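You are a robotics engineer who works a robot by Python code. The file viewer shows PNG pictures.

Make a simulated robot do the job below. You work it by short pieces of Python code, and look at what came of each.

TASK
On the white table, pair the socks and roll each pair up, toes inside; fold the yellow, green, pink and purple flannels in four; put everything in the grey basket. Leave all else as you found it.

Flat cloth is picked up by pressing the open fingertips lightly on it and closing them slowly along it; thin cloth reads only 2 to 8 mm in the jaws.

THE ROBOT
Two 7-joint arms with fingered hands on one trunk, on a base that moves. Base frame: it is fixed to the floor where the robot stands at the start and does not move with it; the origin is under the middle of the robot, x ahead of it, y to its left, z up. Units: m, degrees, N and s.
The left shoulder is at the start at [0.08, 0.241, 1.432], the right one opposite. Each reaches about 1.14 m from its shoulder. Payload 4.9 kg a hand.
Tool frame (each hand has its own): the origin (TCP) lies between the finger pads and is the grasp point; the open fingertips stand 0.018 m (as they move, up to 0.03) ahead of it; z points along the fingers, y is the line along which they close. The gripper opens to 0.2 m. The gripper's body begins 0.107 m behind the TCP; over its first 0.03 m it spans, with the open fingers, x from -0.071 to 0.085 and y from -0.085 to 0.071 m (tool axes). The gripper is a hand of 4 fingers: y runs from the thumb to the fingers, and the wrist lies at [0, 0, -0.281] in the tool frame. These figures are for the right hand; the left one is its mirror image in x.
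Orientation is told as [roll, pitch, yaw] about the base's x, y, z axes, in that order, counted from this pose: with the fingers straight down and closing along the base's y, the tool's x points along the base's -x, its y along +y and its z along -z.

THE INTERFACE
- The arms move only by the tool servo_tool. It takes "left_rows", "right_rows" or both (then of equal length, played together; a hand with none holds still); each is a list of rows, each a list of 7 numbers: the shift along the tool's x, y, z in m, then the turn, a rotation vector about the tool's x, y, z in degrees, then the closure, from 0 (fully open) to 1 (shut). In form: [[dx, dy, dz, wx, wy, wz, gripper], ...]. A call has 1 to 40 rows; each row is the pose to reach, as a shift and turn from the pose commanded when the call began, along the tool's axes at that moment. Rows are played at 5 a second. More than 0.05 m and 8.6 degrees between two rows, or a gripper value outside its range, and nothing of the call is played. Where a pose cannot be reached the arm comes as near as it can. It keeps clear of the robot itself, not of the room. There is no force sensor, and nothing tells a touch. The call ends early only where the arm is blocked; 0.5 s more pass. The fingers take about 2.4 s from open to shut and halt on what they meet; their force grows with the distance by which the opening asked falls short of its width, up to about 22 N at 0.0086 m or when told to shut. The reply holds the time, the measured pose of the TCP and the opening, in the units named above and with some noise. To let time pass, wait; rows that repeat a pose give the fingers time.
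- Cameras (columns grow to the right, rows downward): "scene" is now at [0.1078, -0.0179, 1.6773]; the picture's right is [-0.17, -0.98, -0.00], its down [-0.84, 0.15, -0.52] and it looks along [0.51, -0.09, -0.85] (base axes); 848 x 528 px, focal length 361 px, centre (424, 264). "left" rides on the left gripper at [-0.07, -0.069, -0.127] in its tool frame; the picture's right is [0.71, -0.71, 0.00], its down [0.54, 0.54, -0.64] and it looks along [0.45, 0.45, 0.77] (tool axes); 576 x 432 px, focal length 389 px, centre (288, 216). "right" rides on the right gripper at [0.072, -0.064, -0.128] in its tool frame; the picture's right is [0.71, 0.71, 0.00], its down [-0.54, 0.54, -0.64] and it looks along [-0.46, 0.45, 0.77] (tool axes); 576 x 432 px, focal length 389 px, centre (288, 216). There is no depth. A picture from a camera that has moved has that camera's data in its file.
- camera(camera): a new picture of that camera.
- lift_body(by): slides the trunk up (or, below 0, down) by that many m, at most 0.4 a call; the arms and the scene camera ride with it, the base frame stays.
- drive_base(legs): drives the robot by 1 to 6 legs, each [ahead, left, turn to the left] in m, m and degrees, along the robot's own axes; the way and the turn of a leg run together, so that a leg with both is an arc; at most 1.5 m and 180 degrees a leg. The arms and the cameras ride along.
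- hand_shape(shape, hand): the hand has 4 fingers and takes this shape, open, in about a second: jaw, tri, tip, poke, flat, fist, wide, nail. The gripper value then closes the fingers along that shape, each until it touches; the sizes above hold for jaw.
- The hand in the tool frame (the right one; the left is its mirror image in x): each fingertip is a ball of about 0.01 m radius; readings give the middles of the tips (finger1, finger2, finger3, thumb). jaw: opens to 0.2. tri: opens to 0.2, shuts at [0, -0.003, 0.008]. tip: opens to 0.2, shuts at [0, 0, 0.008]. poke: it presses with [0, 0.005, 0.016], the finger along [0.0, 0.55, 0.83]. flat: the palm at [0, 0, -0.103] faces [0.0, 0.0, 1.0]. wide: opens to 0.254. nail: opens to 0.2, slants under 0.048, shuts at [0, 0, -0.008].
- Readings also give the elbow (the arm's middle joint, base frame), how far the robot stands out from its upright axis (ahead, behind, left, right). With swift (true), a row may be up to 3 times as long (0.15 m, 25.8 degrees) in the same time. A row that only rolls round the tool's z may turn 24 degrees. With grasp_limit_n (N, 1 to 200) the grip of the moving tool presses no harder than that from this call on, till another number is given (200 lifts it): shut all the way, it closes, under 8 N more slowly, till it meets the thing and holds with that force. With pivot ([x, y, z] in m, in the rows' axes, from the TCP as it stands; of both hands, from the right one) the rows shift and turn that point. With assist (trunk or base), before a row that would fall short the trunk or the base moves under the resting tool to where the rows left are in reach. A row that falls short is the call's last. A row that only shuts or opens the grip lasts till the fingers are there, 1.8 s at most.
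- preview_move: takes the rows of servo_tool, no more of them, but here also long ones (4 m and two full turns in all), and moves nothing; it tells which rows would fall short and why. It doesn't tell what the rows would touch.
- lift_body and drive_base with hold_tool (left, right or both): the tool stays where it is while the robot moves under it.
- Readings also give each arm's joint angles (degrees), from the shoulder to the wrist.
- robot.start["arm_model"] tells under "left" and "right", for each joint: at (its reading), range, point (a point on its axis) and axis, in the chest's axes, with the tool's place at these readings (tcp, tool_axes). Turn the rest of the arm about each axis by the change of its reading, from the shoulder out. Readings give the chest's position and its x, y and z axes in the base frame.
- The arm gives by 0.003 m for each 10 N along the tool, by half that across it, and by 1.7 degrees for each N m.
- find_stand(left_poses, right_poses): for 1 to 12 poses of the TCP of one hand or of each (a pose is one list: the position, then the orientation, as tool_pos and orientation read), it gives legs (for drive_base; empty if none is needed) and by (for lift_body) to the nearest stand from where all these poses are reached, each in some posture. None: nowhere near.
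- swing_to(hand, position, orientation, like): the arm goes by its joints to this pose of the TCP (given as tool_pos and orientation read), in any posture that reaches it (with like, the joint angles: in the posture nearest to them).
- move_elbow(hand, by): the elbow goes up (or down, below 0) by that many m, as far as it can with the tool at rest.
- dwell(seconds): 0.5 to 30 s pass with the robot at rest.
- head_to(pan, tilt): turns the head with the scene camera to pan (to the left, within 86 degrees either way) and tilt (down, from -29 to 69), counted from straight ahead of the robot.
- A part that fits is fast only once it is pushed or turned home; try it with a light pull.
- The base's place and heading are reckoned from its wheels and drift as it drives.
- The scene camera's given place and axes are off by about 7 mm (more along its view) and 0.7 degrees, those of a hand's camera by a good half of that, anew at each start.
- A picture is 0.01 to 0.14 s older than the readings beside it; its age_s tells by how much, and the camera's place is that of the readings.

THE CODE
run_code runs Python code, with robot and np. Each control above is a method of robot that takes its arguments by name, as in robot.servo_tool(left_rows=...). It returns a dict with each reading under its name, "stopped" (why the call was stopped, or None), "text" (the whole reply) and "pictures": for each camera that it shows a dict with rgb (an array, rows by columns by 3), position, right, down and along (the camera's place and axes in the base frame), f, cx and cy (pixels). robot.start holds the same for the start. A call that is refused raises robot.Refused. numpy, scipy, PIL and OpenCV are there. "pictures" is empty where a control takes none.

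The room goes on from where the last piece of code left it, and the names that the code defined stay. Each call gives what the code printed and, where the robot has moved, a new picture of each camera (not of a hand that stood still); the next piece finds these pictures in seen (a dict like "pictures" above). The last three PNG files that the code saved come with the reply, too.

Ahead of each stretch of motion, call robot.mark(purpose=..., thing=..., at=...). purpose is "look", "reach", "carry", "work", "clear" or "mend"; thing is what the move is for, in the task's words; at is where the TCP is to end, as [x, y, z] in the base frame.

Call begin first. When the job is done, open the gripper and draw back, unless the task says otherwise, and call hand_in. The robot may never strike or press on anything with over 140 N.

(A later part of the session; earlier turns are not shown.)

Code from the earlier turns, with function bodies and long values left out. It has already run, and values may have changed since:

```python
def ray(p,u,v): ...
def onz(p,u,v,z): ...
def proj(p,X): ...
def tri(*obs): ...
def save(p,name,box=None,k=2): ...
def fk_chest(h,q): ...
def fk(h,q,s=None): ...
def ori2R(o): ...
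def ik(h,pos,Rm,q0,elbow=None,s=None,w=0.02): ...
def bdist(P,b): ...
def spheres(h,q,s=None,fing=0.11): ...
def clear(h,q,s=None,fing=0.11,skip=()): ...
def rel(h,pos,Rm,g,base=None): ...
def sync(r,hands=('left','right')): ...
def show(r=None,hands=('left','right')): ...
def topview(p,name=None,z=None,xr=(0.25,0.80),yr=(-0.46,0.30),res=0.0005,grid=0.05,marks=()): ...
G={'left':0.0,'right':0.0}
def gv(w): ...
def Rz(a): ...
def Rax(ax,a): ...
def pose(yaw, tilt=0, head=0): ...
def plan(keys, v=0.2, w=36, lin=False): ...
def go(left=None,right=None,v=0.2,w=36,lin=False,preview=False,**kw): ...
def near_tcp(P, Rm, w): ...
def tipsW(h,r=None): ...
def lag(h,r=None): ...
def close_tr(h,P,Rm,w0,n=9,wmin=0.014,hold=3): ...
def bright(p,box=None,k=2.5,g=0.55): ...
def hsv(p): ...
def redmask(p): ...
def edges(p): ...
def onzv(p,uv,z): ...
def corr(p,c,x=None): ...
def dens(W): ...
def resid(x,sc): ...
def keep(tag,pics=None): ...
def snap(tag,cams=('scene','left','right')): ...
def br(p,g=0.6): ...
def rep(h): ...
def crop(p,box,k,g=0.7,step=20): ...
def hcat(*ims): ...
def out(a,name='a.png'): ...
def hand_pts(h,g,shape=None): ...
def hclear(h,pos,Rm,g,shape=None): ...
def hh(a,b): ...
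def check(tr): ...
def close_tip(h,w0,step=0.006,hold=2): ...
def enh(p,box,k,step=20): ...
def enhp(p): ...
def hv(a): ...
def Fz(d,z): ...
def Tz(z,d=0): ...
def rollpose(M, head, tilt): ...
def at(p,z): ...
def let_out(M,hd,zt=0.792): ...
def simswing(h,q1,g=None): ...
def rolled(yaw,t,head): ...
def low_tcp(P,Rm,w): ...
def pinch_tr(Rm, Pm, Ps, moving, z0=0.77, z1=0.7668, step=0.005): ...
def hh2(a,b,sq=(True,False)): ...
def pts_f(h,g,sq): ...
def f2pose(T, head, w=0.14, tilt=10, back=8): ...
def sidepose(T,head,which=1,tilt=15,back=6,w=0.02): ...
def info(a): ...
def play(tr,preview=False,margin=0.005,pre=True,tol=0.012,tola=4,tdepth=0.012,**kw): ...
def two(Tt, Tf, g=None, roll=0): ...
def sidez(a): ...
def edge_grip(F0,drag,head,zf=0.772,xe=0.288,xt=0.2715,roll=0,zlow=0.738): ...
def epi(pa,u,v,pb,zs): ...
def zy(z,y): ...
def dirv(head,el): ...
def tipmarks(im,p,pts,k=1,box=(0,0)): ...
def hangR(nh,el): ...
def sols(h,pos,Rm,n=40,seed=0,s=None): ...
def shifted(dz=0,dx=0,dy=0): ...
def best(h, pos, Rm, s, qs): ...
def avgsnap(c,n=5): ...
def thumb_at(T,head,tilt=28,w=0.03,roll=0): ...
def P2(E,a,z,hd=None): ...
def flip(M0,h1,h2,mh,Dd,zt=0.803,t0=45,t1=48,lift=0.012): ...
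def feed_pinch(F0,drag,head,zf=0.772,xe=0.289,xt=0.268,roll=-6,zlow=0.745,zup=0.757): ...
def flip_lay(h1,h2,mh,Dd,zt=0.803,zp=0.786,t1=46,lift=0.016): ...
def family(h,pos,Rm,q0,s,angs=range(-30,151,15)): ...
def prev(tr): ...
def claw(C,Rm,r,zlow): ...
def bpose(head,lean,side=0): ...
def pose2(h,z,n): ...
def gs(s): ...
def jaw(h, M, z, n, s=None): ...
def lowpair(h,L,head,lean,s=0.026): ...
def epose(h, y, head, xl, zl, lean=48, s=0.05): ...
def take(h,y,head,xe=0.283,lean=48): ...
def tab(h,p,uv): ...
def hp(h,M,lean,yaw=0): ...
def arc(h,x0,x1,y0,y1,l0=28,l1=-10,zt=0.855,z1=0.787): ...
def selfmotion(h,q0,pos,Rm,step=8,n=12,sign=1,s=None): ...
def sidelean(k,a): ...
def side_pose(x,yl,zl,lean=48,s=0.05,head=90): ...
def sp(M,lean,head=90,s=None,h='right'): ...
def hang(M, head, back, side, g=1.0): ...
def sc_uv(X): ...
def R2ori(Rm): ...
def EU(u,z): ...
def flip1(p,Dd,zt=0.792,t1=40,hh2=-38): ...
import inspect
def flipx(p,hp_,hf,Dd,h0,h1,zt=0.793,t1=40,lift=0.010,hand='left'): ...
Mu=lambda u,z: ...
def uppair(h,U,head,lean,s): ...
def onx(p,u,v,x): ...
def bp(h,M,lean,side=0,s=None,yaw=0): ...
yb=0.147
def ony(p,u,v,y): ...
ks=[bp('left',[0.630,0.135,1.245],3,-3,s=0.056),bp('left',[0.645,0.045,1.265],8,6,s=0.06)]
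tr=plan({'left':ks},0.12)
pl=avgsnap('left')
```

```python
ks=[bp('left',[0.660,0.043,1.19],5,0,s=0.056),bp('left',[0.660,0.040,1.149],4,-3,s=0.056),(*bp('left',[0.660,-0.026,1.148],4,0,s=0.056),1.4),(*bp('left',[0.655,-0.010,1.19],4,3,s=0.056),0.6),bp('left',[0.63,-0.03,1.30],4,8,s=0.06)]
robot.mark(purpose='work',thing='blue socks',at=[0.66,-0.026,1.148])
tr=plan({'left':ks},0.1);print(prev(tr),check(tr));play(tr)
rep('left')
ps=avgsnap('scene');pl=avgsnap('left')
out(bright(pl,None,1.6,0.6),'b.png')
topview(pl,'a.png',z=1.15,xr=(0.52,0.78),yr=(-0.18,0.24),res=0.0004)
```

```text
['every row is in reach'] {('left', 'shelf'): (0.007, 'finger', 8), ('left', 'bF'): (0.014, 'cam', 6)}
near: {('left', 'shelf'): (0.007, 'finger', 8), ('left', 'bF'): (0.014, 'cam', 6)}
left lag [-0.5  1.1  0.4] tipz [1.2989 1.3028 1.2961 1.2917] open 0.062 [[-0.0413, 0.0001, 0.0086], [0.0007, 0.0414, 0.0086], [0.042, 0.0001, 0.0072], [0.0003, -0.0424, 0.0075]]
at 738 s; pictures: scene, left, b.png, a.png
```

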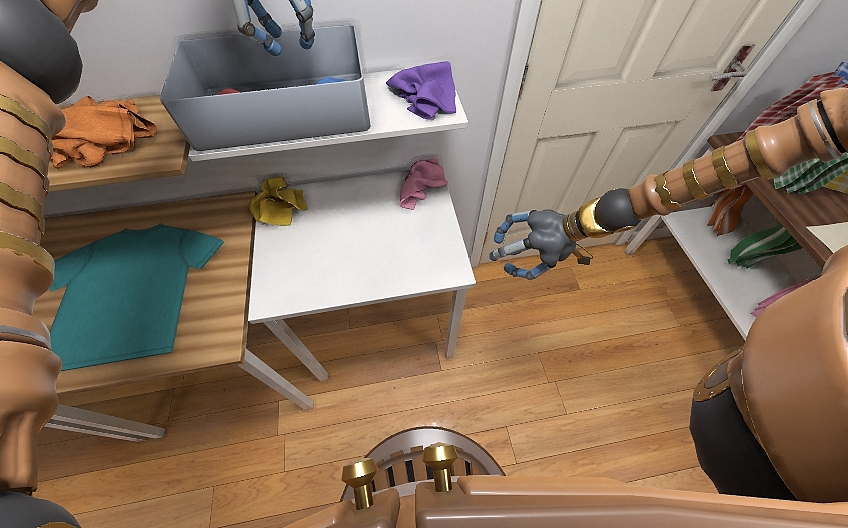

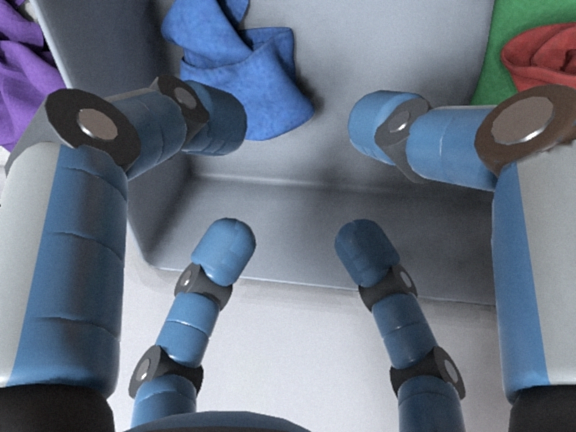

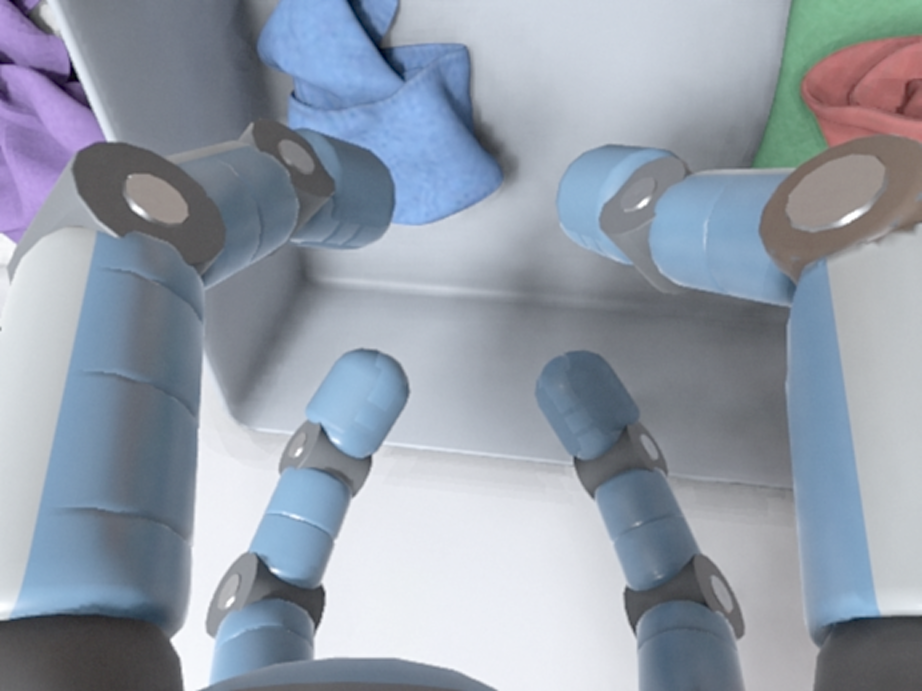

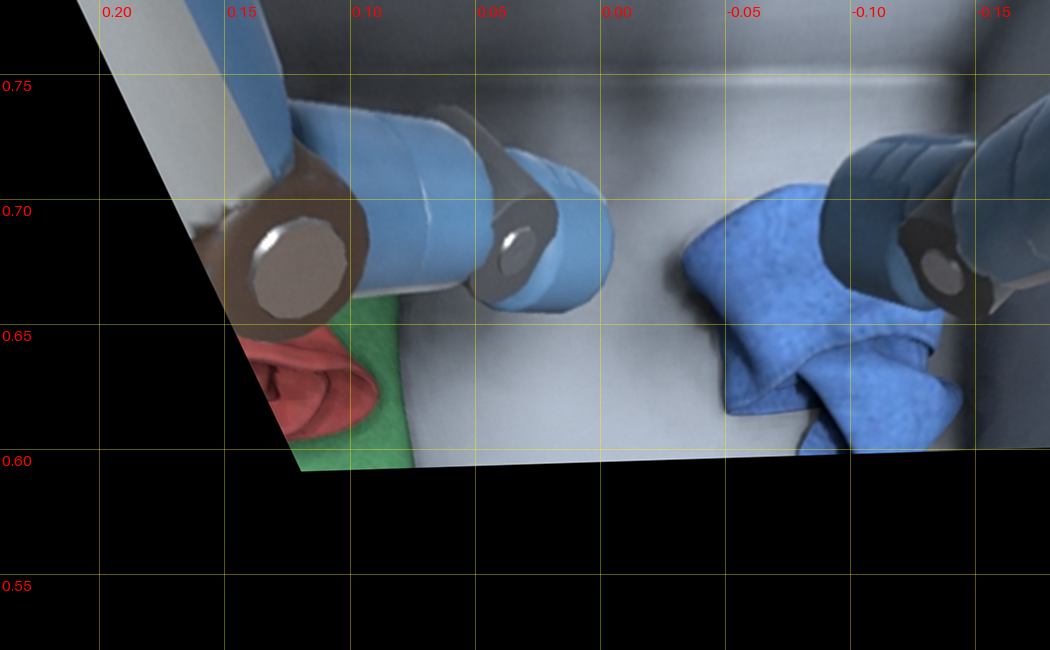

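```python
ks=[bp('left',[0.575,-0.075,1.33],-6,8,s=0.07)]
robot.mark(purpose='clear',thing='blue socks',at=[0.575,-0.075,1.33])
tr=plan({'left':ks},0.12);pv=prev(tr);print(pv,check(tr))
if pv==['every row is in reach']:
    play(tr)
    pl=avgsnap('left',8)
    out(bright(pl,(100,0,420,240),3.2,0.7),'b.png')
    topview(pl,'a.png',z=1.15,xr=(0.52,0.78),yr=(-0.18,0.08),res=0.0003)
```

```text
['every row is in reach'] {}
at 739 s; pictures: scene, left, b.png, a.png
```

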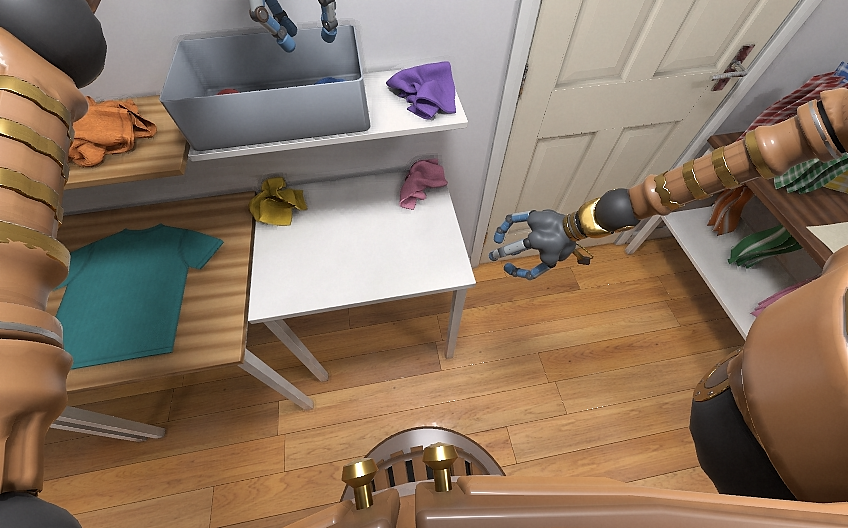

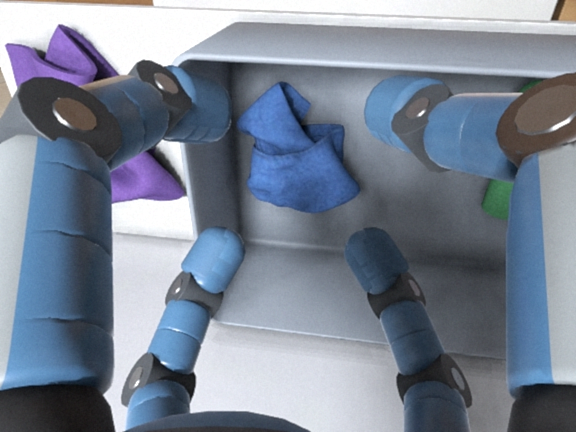

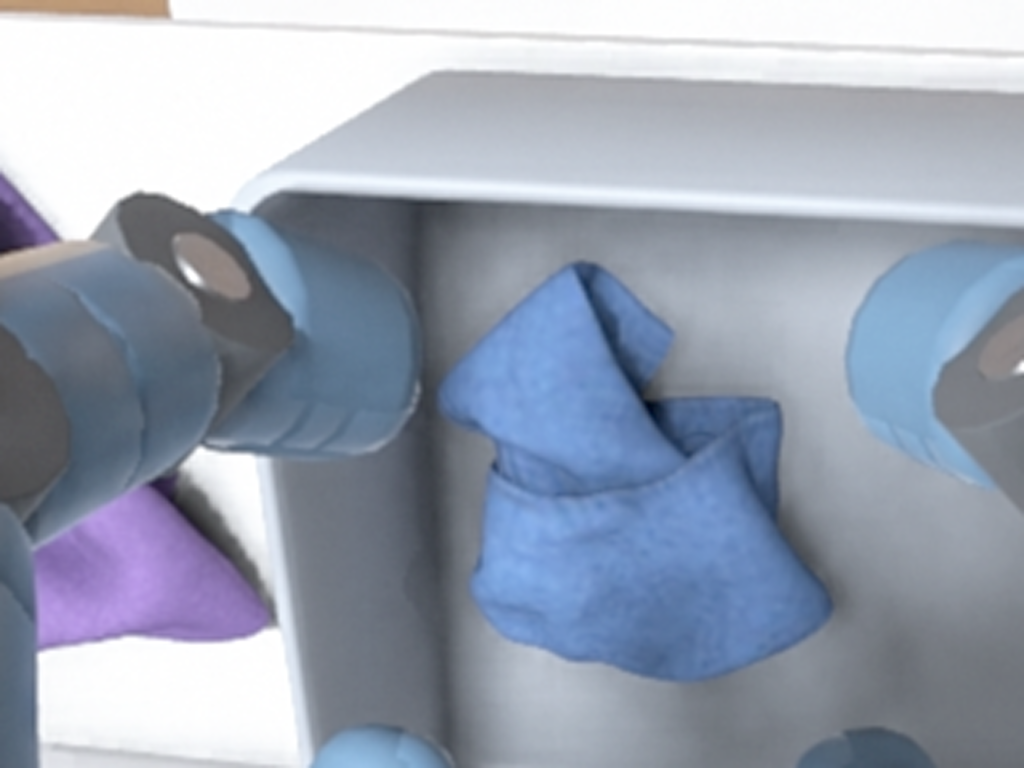

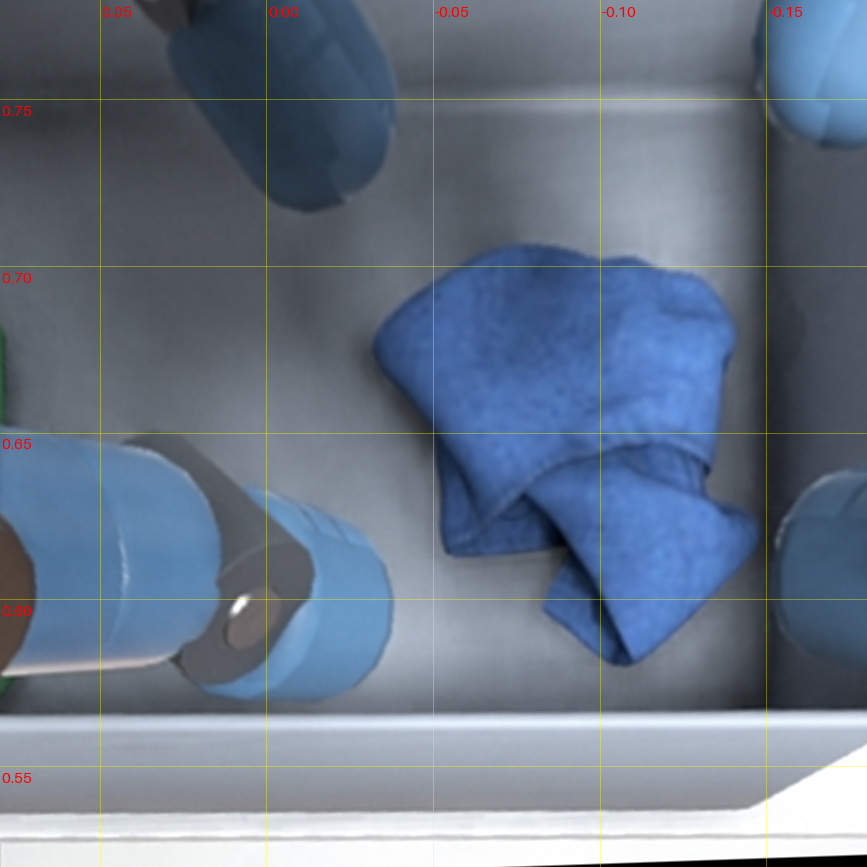

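```python
def clawb(C,lean,side,s,zlow,h='left',yaw=0):
    k=bp(h,[C[0],C[1],1.2],lean,side,s=s,yaw=yaw);return claw(C,k[1],s/np.sqrt(2),zlow)
for side in(0,4,8):
  for C,s in(([0.652,-0.085],0.10),([0.652,-0.080],0.10),([0.652,-0.085],0.09)):
    k=clawb(C,2,side,s,1.139);c=hclear('left',*k);print(side,C,s,c['bR'],c['bF'],c['bB'])
print(onz(pl,222,250,1.127).round(3),onz(pl,228,65,1.127).round(3),onz(pl,183,150,1.248).round(3),onz(pl,197,235,1.248).round(3))
k=clawb([0.652,-0.085],2,4,0.10,1.139)
print(prev(plan({'left':[(k[0]+[0,0.01,0.12],k[1],k[2]),k]},0.12)))
```

```text
0 [0.652, -0.085] 0.1 (0.002, 'finger') (0.013, 'cam') (0.031, 'finger')
0 [0.652, -0.08] 0.1 (0.007, 'finger') (0.013, 'cam') (0.031, 'finger')
0 [0.652, -0.085] 0.09 (0.004, 'finger') (0.013, 'cam') (0.033, 'finger')
4 [0.652, -0.085] 0.1 (0.006, 'finger') (0.016, 'cam') (0.031, 'finger')
4 [0.652, -0.08] 0.1 (0.011, 'finger') (0.016, 'cam') (0.031, 'finger')
4 [0.652, -0.085] 0.09 (0.008, 'finger') (0.016, 'cam') (0.033, 'finger')
8 [0.652, -0.085] 0.1 (0.009, 'finger') (0.019, 'cam') (0.031, 'finger')
8 [0.652, -0.08] 0.1 (0.014, 'finger') (0.019, 'cam') (0.031, 'finger')
8 [0.652, -0.085] 0.09 (0.012, 'finger') (0.018, 'cam') (0.033, 'finger')
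[ 0.787 -0.181  1.127] [ 0.575 -0.159  1.127] [ 0.601 -0.158  1.248] [ 0.671 -0.156  1.248]
['left hand would fall short: row 3, 4, 5 (row 3: the arm is s ... (row 3: the arm is stretched; short by 0.015 m and 1.0 degrees; another posture of the arm reaches the last po']
at 739 s; pictures: scene
```

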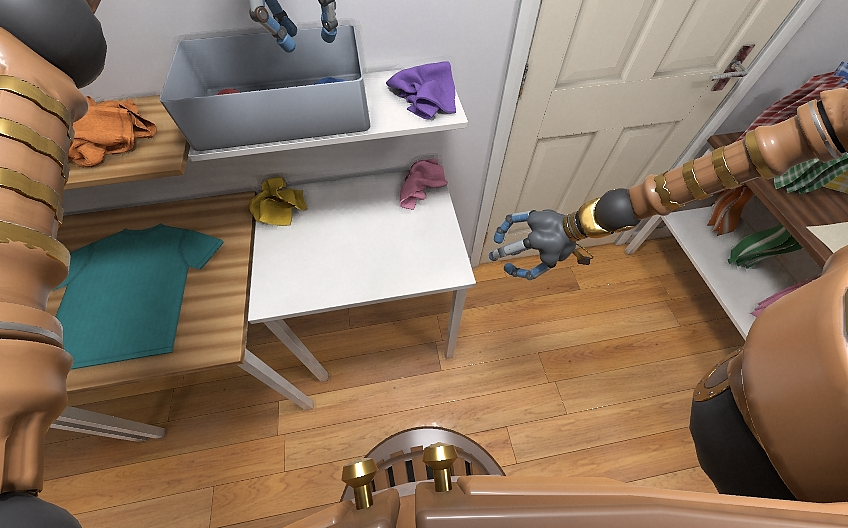

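```python
for lean,side,C in((5,6,[0.648,-0.082]),(6,6,[0.648,-0.082]),(4,6,[0.642,-0.082]),(6,8,[0.65,-0.082])):
    k=clawb(C,lean,side,0.10,1.139);k0=clawb([C[0],C[1]+0.005],lean+6,side+2,0.10,1.25)
    tr=plan({'left':[k0,k]},0.12);print(lean,side,C,prev(tr),check(tr))
```

```text
5 6 [0.648, -0.082] ['every row is in reach'] {('left', 'shelf'): (0.004, 'finger', 8), ('left', 'bF'): (0.015, 'cam', 8), ('left', 'bR'): (0.011, 'finger', 8)}
6 6 [0.648, -0.082] ['every row is in reach'] {('left', 'shelf'): (0.004, 'finger', 8), ('left', 'bF'): (0.014, 'cam', 8), ('left', 'bR'): (0.011, 'finger', 8)}
4 6 [0.642, -0.082] ['every row is in reach'] {('left', 'shelf'): (0.004, 'finger', 8), ('left', 'bF'): (0.016, 'cam', 8), ('left', 'bR'): (0.011, 'finger', 8)}
6 8 [0.65, -0.082] ['every row is in reach'] {('left', 'shelf'): (0.004, 'finger', 8), ('left', 'bF'): (0.015, 'cam', 8), ('left', 'bR'): (0.012, 'finger', 8)}
at 739 s; pictures: scene
```

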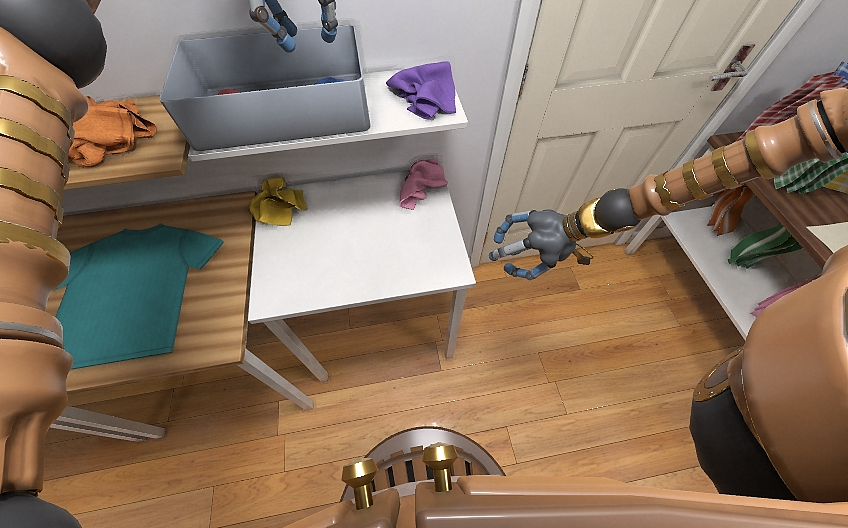

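```python
C=[0.646,-0.083]
k=clawb(C,4,5,0.10,1.139);k0=clawb([0.644,-0.078],10,8,0.10,1.25)
robot.mark(purpose='mend',thing='blue socks',at=[float(x) for x in k[0]])
tr=plan({'left':[k0,k]},0.1);pv=prev(tr);print(pv)
if pv==['every row is in reach']:
    play(tr)
    pl=avgsnap('left');out(bright(pl,None,1.4,0.6),'a.png')
    kc=clawb([0.644,-0.088],4,5,0.033,1.139)
    go(left=[(*kc,1.6),(None,None,None,0.4)],grasp_limit_n=8)
    rep('left');print(tipsW('left').round(3))
    pl=avgsnap('left');out(bright(pl,None,1.4,0.6),'b.png')
```

```text
['every row is in reach']
near: {('left', 'shelf'): (0.004, 'finger', 10), ('left', 'bF'): (0.015, 'cam', 10), ('left', 'bR'): (0.009, 'finger', 10)}
Traceback (most recent call last):
  File "code291", line 6, in <module>
    play(tr)
    ~~~~^^^^
  File "code123", line 14, in play
    if (k=='table' and d<-tdepth) or (k!='table' and d<margin): raise RuntimeError('too near, not played')
                                                                ^^^^^^^^^^^^^^^^^^^^^^^^^^^^^^^^^^^^^^^^^^
RuntimeError: too near, not played
at 739 s; pictures: scene
```

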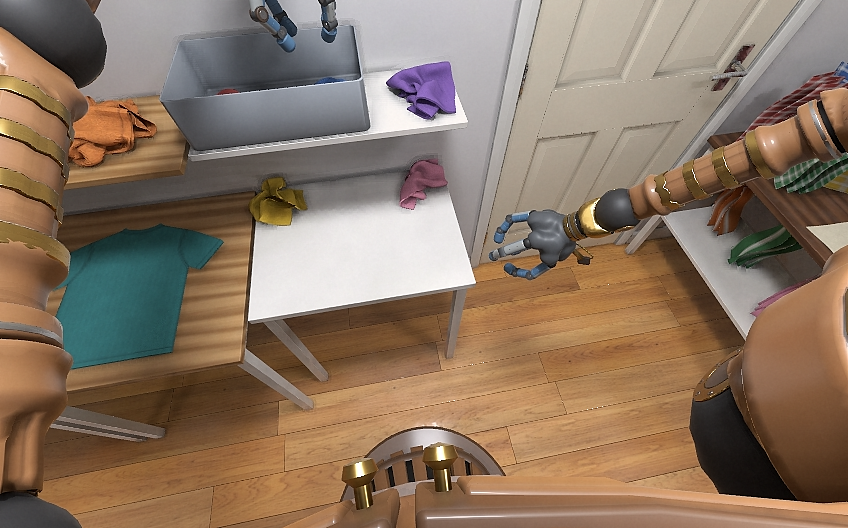

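```python
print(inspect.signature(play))
play(tr,margin=0.003)
pl=avgsnap('left');out(bright(pl,None,1.4,0.6),'a.png')
kc=clawb([0.644,-0.088],4,5,0.033,1.139)
go(left=[(*kc,1.6),(None,None,None,0.4)],grasp_limit_n=8,margin=0.002)
rep('left');print(tipsW('left').round(3))
pl=avgsnap('left');out(bright(pl,None,1.4,0.6),'b.png')
```

```text
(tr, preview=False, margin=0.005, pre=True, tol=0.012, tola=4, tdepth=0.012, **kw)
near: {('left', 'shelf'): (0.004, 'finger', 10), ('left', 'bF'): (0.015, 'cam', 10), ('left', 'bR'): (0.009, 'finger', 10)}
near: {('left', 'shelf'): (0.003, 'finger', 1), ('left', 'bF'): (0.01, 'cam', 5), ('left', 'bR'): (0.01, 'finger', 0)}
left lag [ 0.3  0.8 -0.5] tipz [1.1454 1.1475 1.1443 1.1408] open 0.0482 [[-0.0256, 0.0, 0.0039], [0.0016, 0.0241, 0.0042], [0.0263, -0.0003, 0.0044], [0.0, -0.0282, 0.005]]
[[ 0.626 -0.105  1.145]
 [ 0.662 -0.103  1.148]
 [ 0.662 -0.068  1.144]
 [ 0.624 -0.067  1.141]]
at 745 s; pictures: scene, left, a.png, b.png
```

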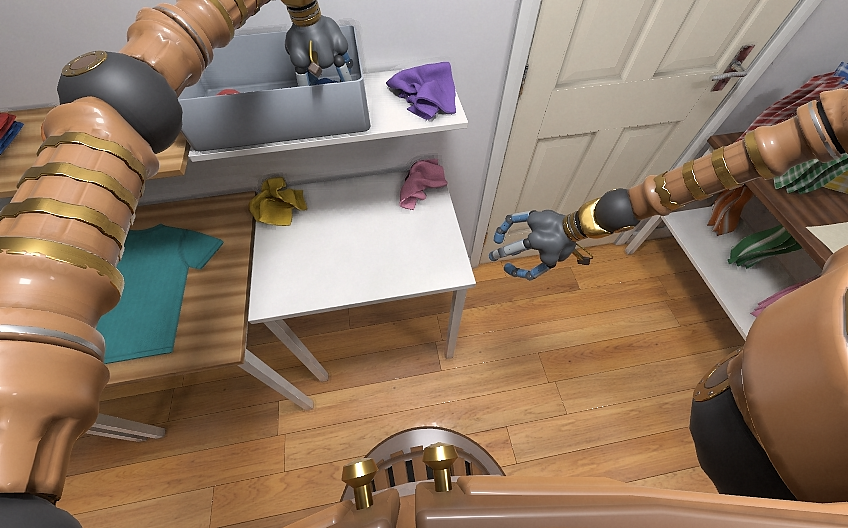

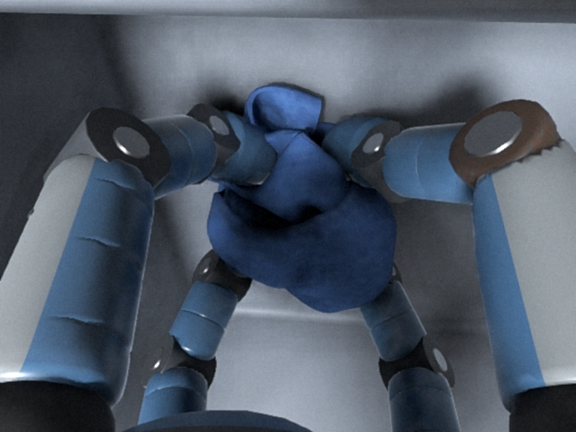

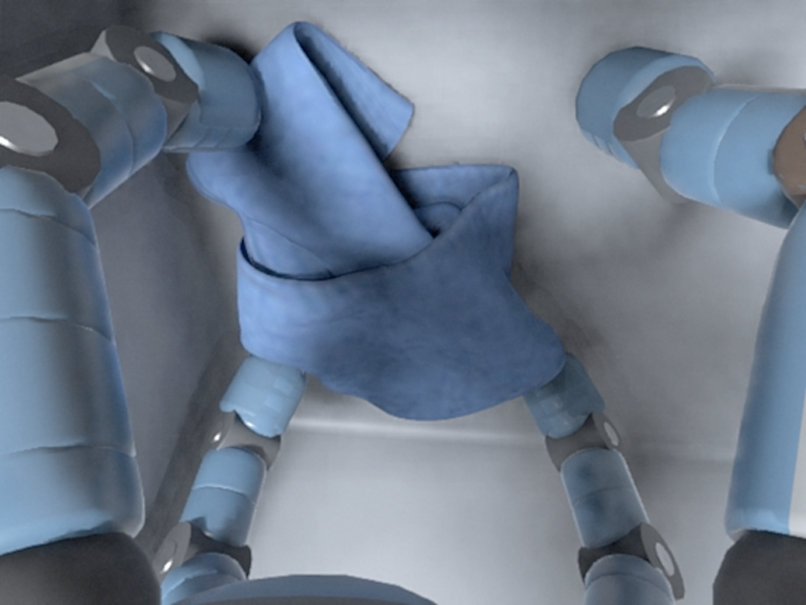

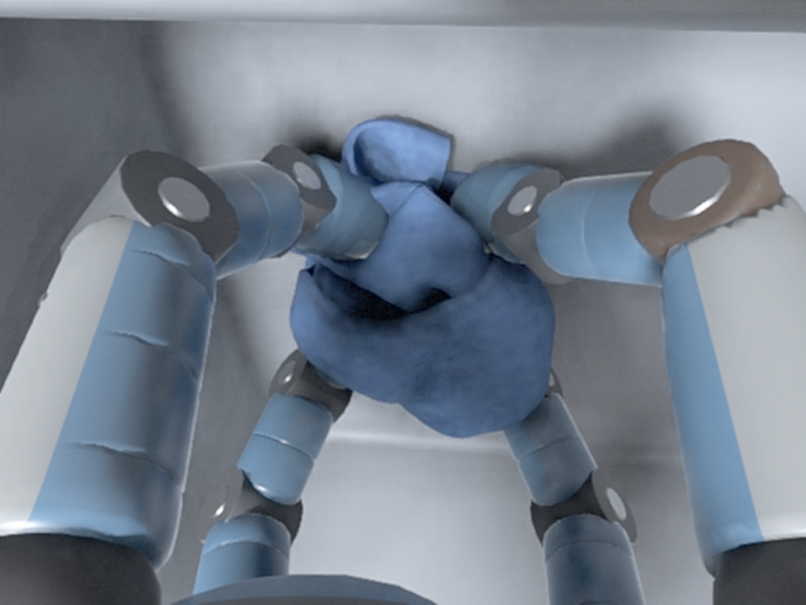

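```python
g=G['left']
def bpg(M,lean,side=0,yaw=0,h='left'):
    k=bp(h,M,lean,side,yaw=yaw);return (k[0],k[1],None)
ks=[bpg([0.642,-0.085,1.22],8,6),bpg([0.62,-0.08,1.36],16,6),bpg([0.50,-0.075,1.37],18,6),bpg([0.41,-0.07,1.25],18,6)]
robot.mark(purpose='mend',thing='blue socks',at=[0.41,-0.07,0.80])
tr=plan({'left':ks},0.18);pv=prev(tr);print(pv,check(tr))
if pv==['every row is in reach']:
    play(tr,margin=0.002);rep('left')
    ps=avgsnap('scene');pl=avgsnap('left')
    out(crop(ps,(200,0,440,200),4,0.7),'a.png');out(bright(pl,None,1.4,0.6),'b.png')
```

```text
['every row is in reach'] {('left', 'bR'): (0.018, 'finger', 0)}
near: {('left', 'bR'): (0.018, 'finger', 0)}
left lag [-0.2  1.6 -0.7] tipz [1.2459 1.2546 1.253  1.242 ] open 0.0343 [[-0.0214, -0.0005, 0.0051], [0.0011, 0.0213, 0.006], [0.0223, -0.0003, 0.0044], [0.0003, -0.0213, 0.0063]]
at 749 s; pictures: scene, left, a.png, b.png
```

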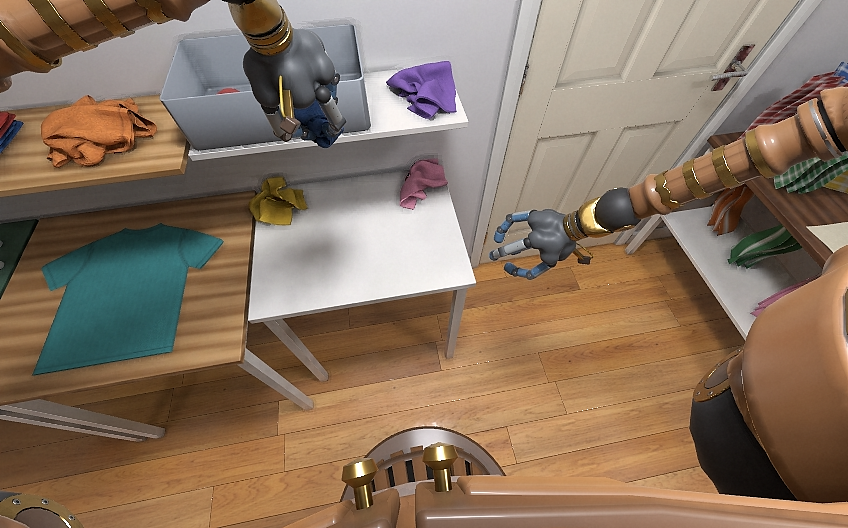

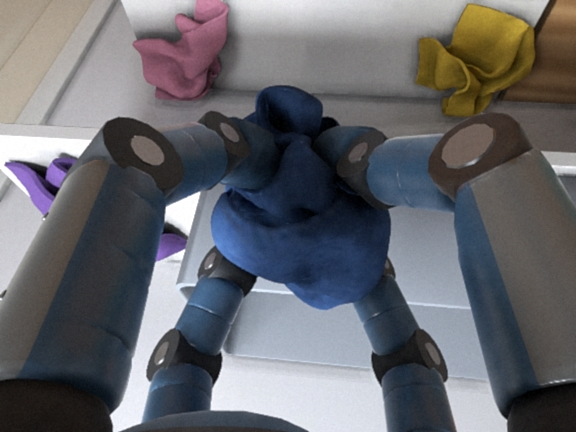

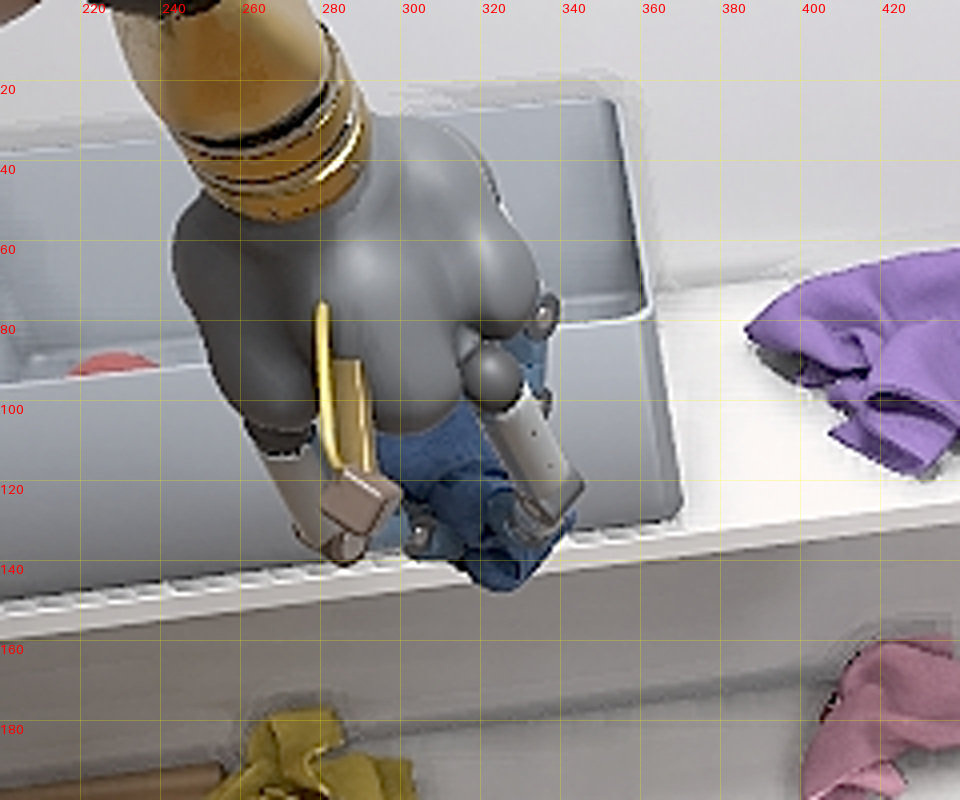

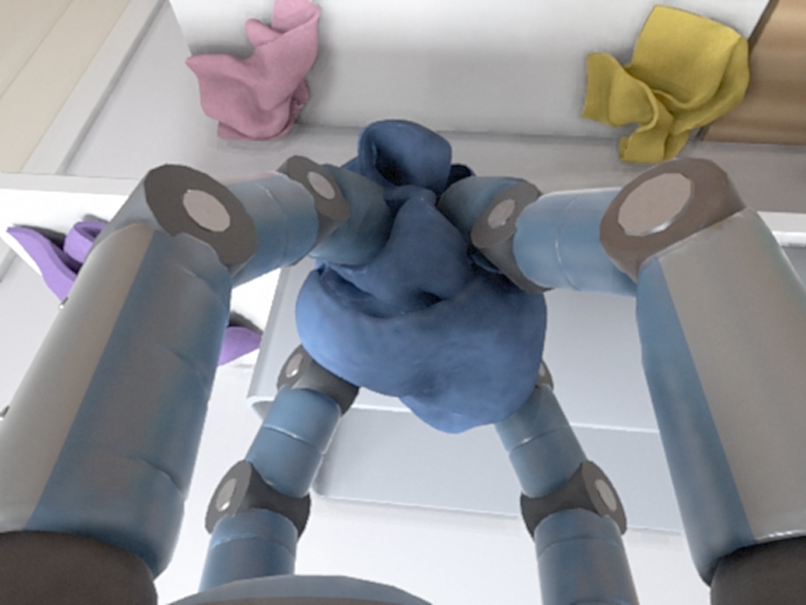

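```python
k1=bpg([0.42,-0.05,0.98],16,6,-45);k2=bpg([0.462,-0.03,0.783],10,5,-75)
ko=bp('left',[0.462,-0.03,0.783],10,5,s=0.10,yaw=-75);k3=bp('left',[0.45,0.03,0.87],22,25,s=0.08,yaw=-80)
tr=plan({'left':[k1,k2,(*ko,0.8),k3]},0.2);pv=prev(tr);print(pv,check(tr))
if pv==['every row is in reach']:
    play(tr);rep('left')
    ps=avgsnap('scene');pl=avgsnap('left')
    topview(ps,'a.png',xr=(0.25,0.65),yr=(-0.25,0.15),res=0.0005,z=0.775);out(bright(pl,None,1.6,0.6),'b.png')
```

```text
['every row is in reach'] {('left', 'table'): (-0.006, 'finger', 18)}
near: {('left', 'table'): (-0.006, 'finger', 18)}
left lag [-0.2  0.2 -0.8] tipz [0.8362 0.8734 0.8967 0.8607] open 0.0927 [[-0.0564, -0.0007, 0.0082], [0.0008, 0.0565, 0.0079], [0.0564, 0.0, 0.0083], [-0.0003, -0.0559, 0.0077]]
at 757 s; pictures: scene, left, a.png, b.png
```

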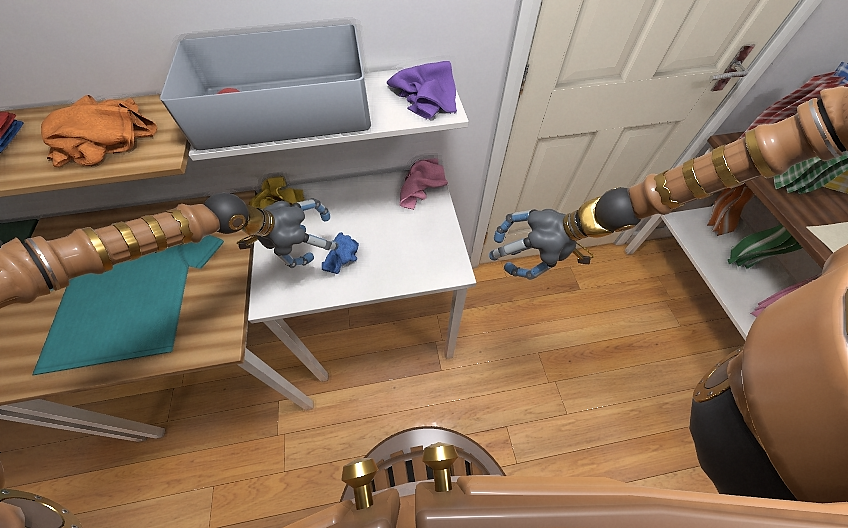

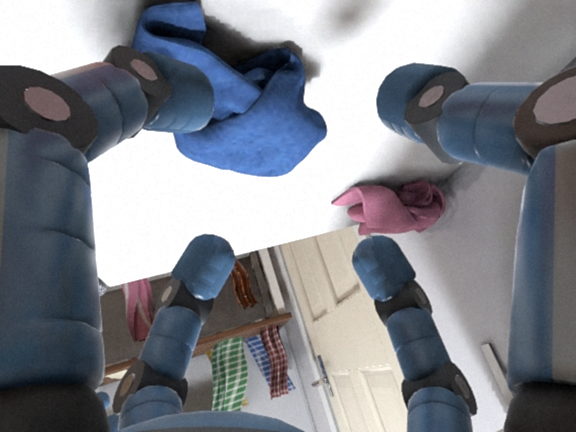

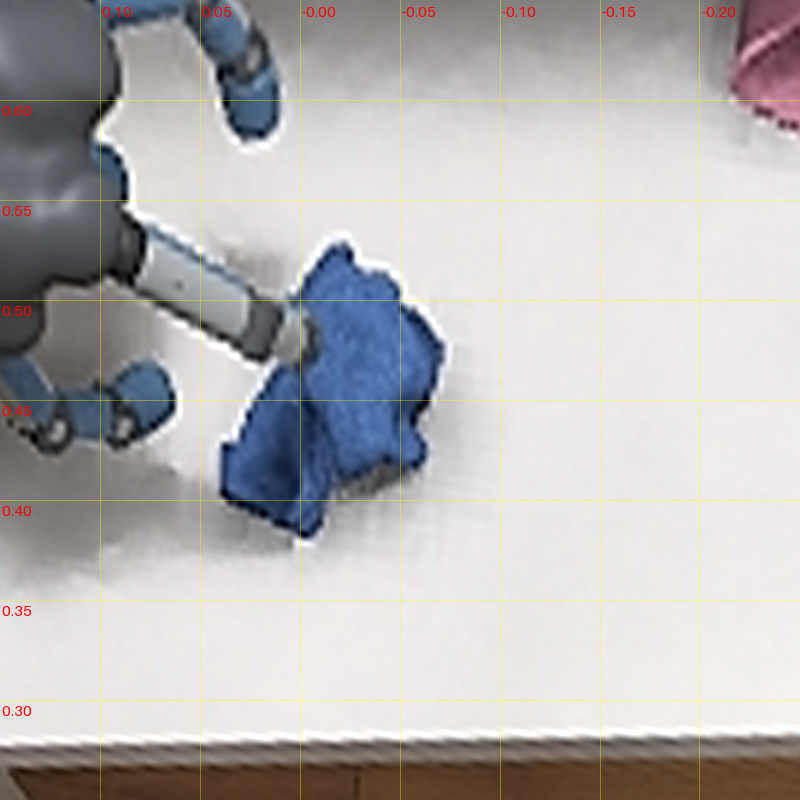

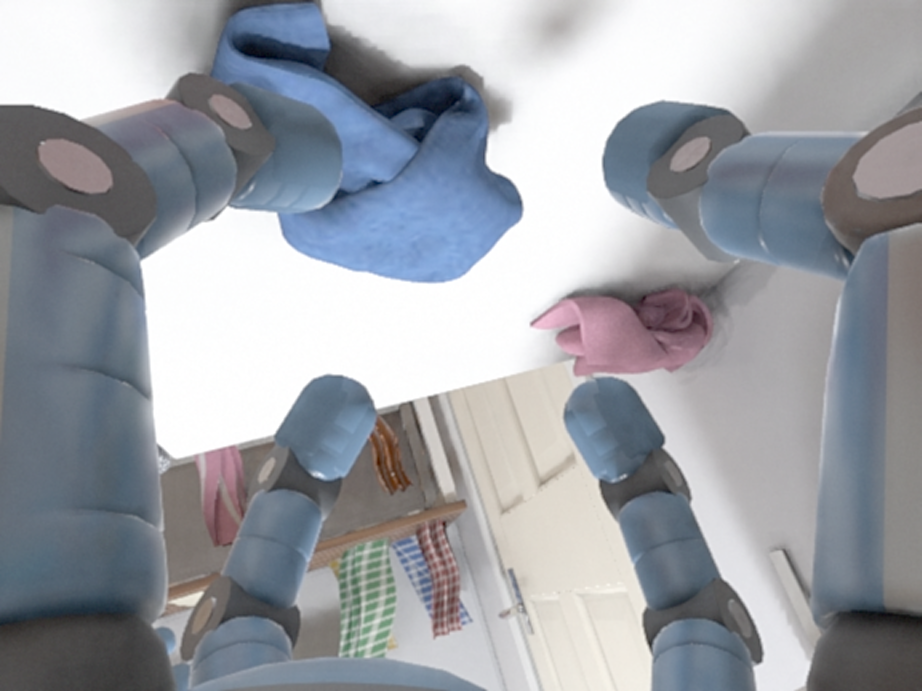

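```python
pr=avgsnap('right',6);pl=avgsnap('left',6);ps=avgsnap('scene',8)
out(hcat(crop(pl,(120,0,340,190),4,0.55),crop(ps,(310,222,370,285),10,0.6,10)),'a.png')
out(bright(pr,None,1.5,0.6),'b.png')
topview(pl,'c.png',xr=(0.35,0.56),yr=(-0.12,0.08),res=0.0003,z=0.775)
```

```text
at 757 s; pictures: a.png, b.png, c.png
```

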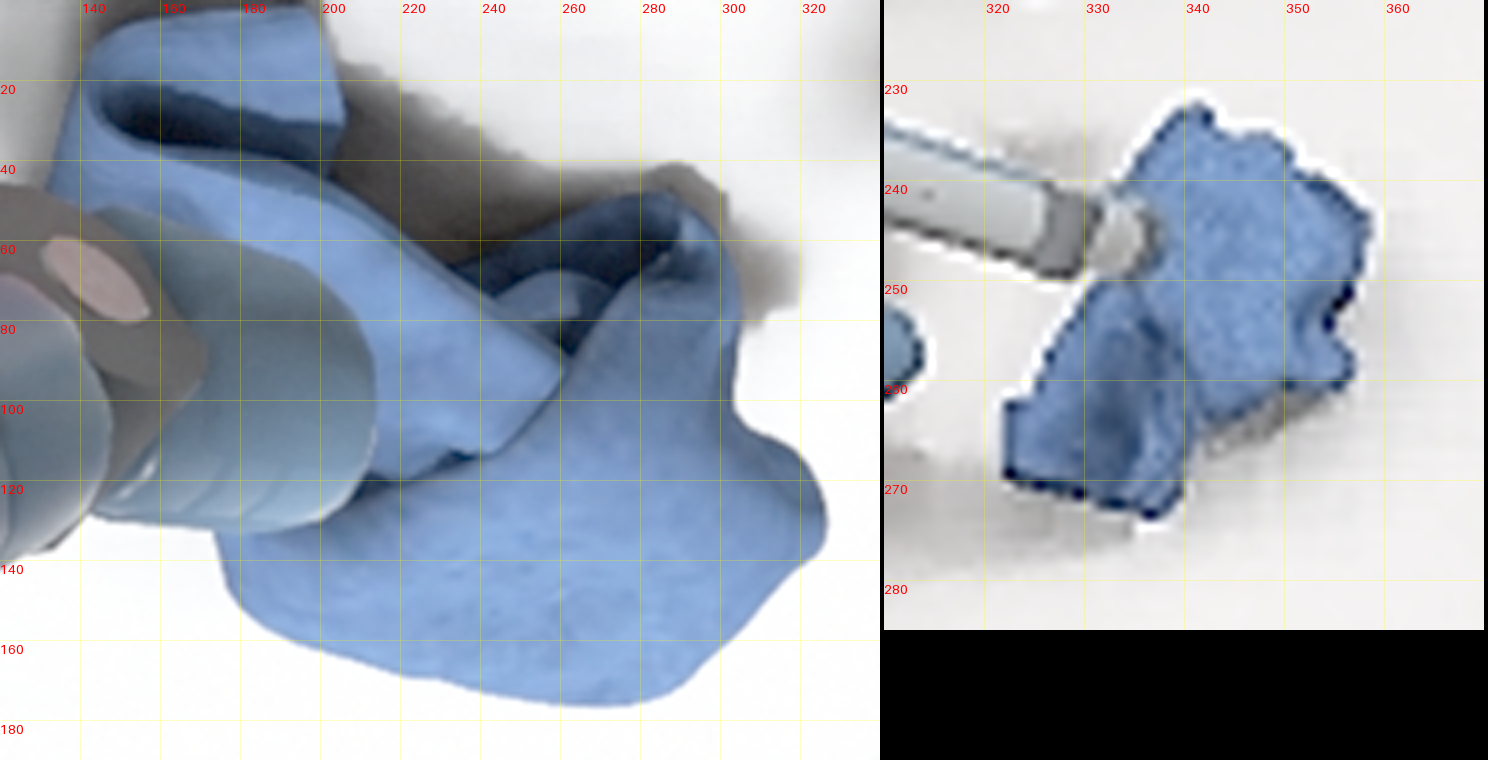

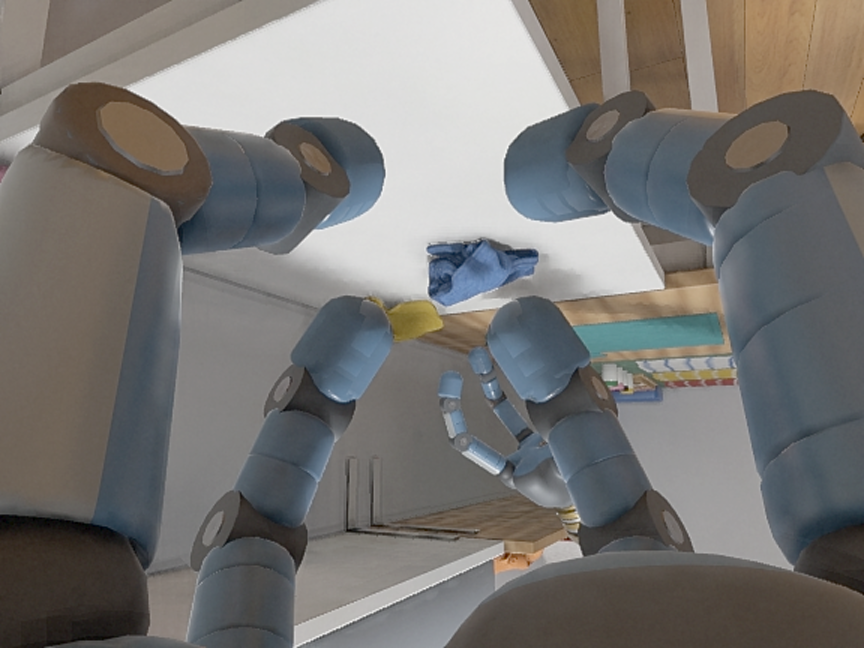

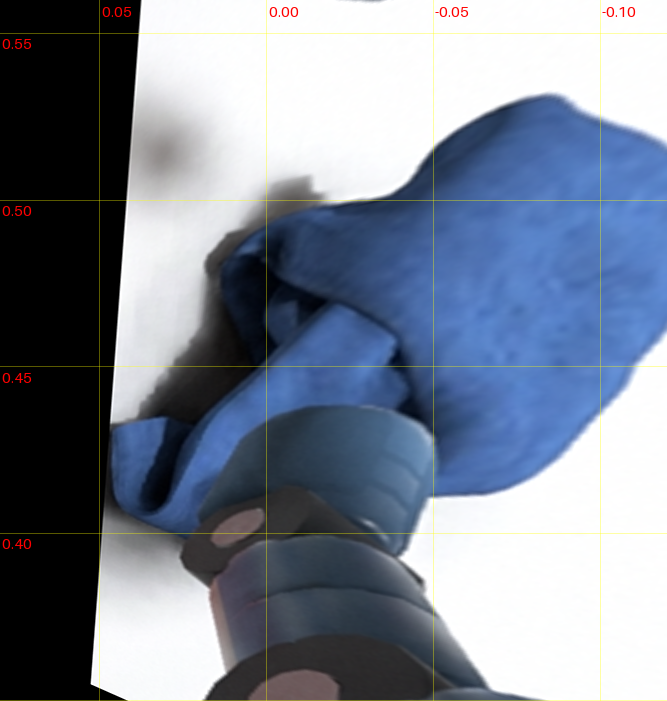

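```python
pr=avgsnap('right',14)
out(crop(pr,(272,145,372,215),11,0.55,10),'a.png')
```

```text
at 757 s; pictures: a.png
```

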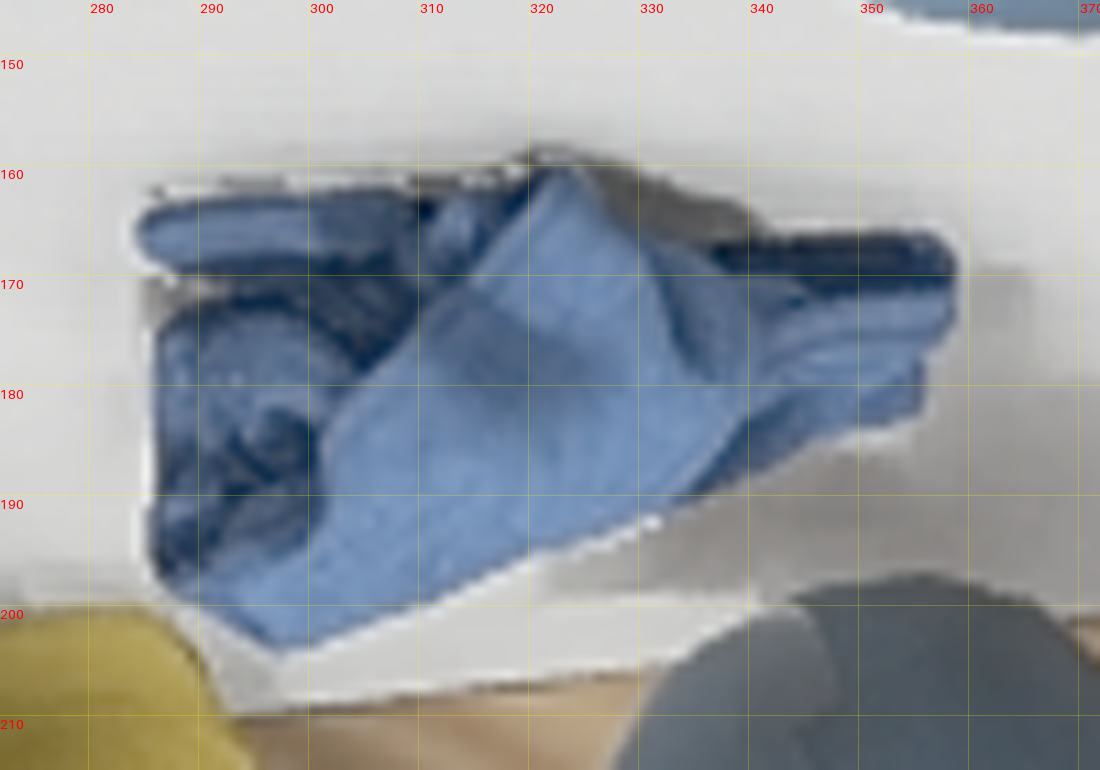

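```python
for uv in[(285,164),(297,162.5),(310,162),(322,159),(358,167)]: print('R',uv,onz(pr,*uv,0.765).round(3))
for uv in[(358,243),(353,240),(357,249),(355,260),(348,235),(341,232),(322,263),(322,269),(337,273)]: print('S',uv,onz(ps,*uv,0.766).round(3),onz(ps,*uv,0.81).round(3))
print(tri((pr,287,196),(pl,325,130)),tri((pr,297,203),(pl,275,176)))
topview(pr,'a.png',xr=(0.35,0.56),yr=(-0.12,0.08),res=0.0003,z=0.766)
```

```text
R (285, 164) [ 0.484 -0.07   0.765]
R (297, 162.5) [ 0.464 -0.068  0.765]
R (310, 162) [ 0.445 -0.061  0.765]
R (322, 159) [ 0.423 -0.065  0.765]
R (358, 167) [ 0.387 -0.003  0.765]
S (358, 243) [ 0.486 -0.069  0.766] [ 0.454 -0.073  0.81 ]
S (353, 240) [ 0.5   -0.054  0.766] [ 0.467 -0.06   0.81 ]
S (357, 249) [ 0.464 -0.064  0.766] [ 0.434 -0.069  0.81 ]
S (355, 260) [ 0.426 -0.056  0.766] [ 0.397 -0.061  0.81 ]
S (348, 235) [ 0.522 -0.04   0.766] [ 0.488 -0.046  0.81 ]
S (341, 232) [ 0.537 -0.019  0.766] [ 0.503 -0.026  0.81 ]
S (322, 263) [0.432 0.042 0.766] [0.402 0.032 0.81 ]
S (322, 269) [0.411 0.042 0.766] [0.383 0.032 0.81 ]
S (337, 273) [ 0.39  -0.001  0.766] [ 0.363 -0.009  0.81 ]
(array([ 0.5034, -0.0274,  0.8056]), [0.0009, 0.0009]) (array([ 0.4705, -0.0501,  0.8228]), [0.0031, 0.0031])
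at 757 s; pictures: a.png
```

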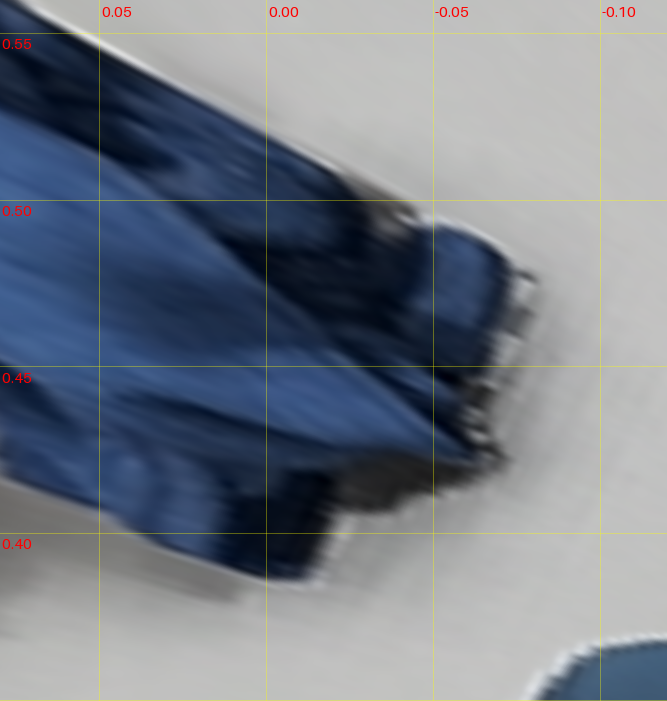

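```python
def lpc(h,L,head,lean):
    k=lowpair(h,L,head,lean,0.022);return (k[0],k[1],gs(0.022))
R1=[lpc('right',[0.44,-0.20,0.85],72,42),lpc('right',[0.470,-0.088,0.790],76,44),(*lpc('right',[0.472,-0.055,0.7712],76,44),0.7)]
L1=[lpc('left',[0.51,0.04,0.86],-72,36),lpc('left',[0.545,0.01,0.82],-68,36),(*lpc('left',[0.545,0.0,0.779],-68,36),0.7)]
R2=[lpc('right',[0.51,-0.085,0.7712],70,44),lpc('right',[0.555,-0.12,0.7712],62,44)]
L2=[lpc('left',[0.43,-0.005,0.779],-72,32),lpc('left',[0.31,0.02,0.779],-76,28)]
tr=plan({'right':R1+R2,'left':L1+L2},0.12);print(prev(tr),check(tr))
```

```text
['every row is in reach'] {('right', 'table'): (-0.004, 'finger', 22), ('left', 'shelf'): (0.009, 'wrist', 15), ('left', 'wshelf'): (0.011, 'wrist', 12), ('left', 'table'): (0.004, 'finger', 22), ('left', 'bF'): (0.022, 'wrist', 15), ('both', 'hands'): (-0.006, '', 25)}
at 757 s; pictures: scene
```

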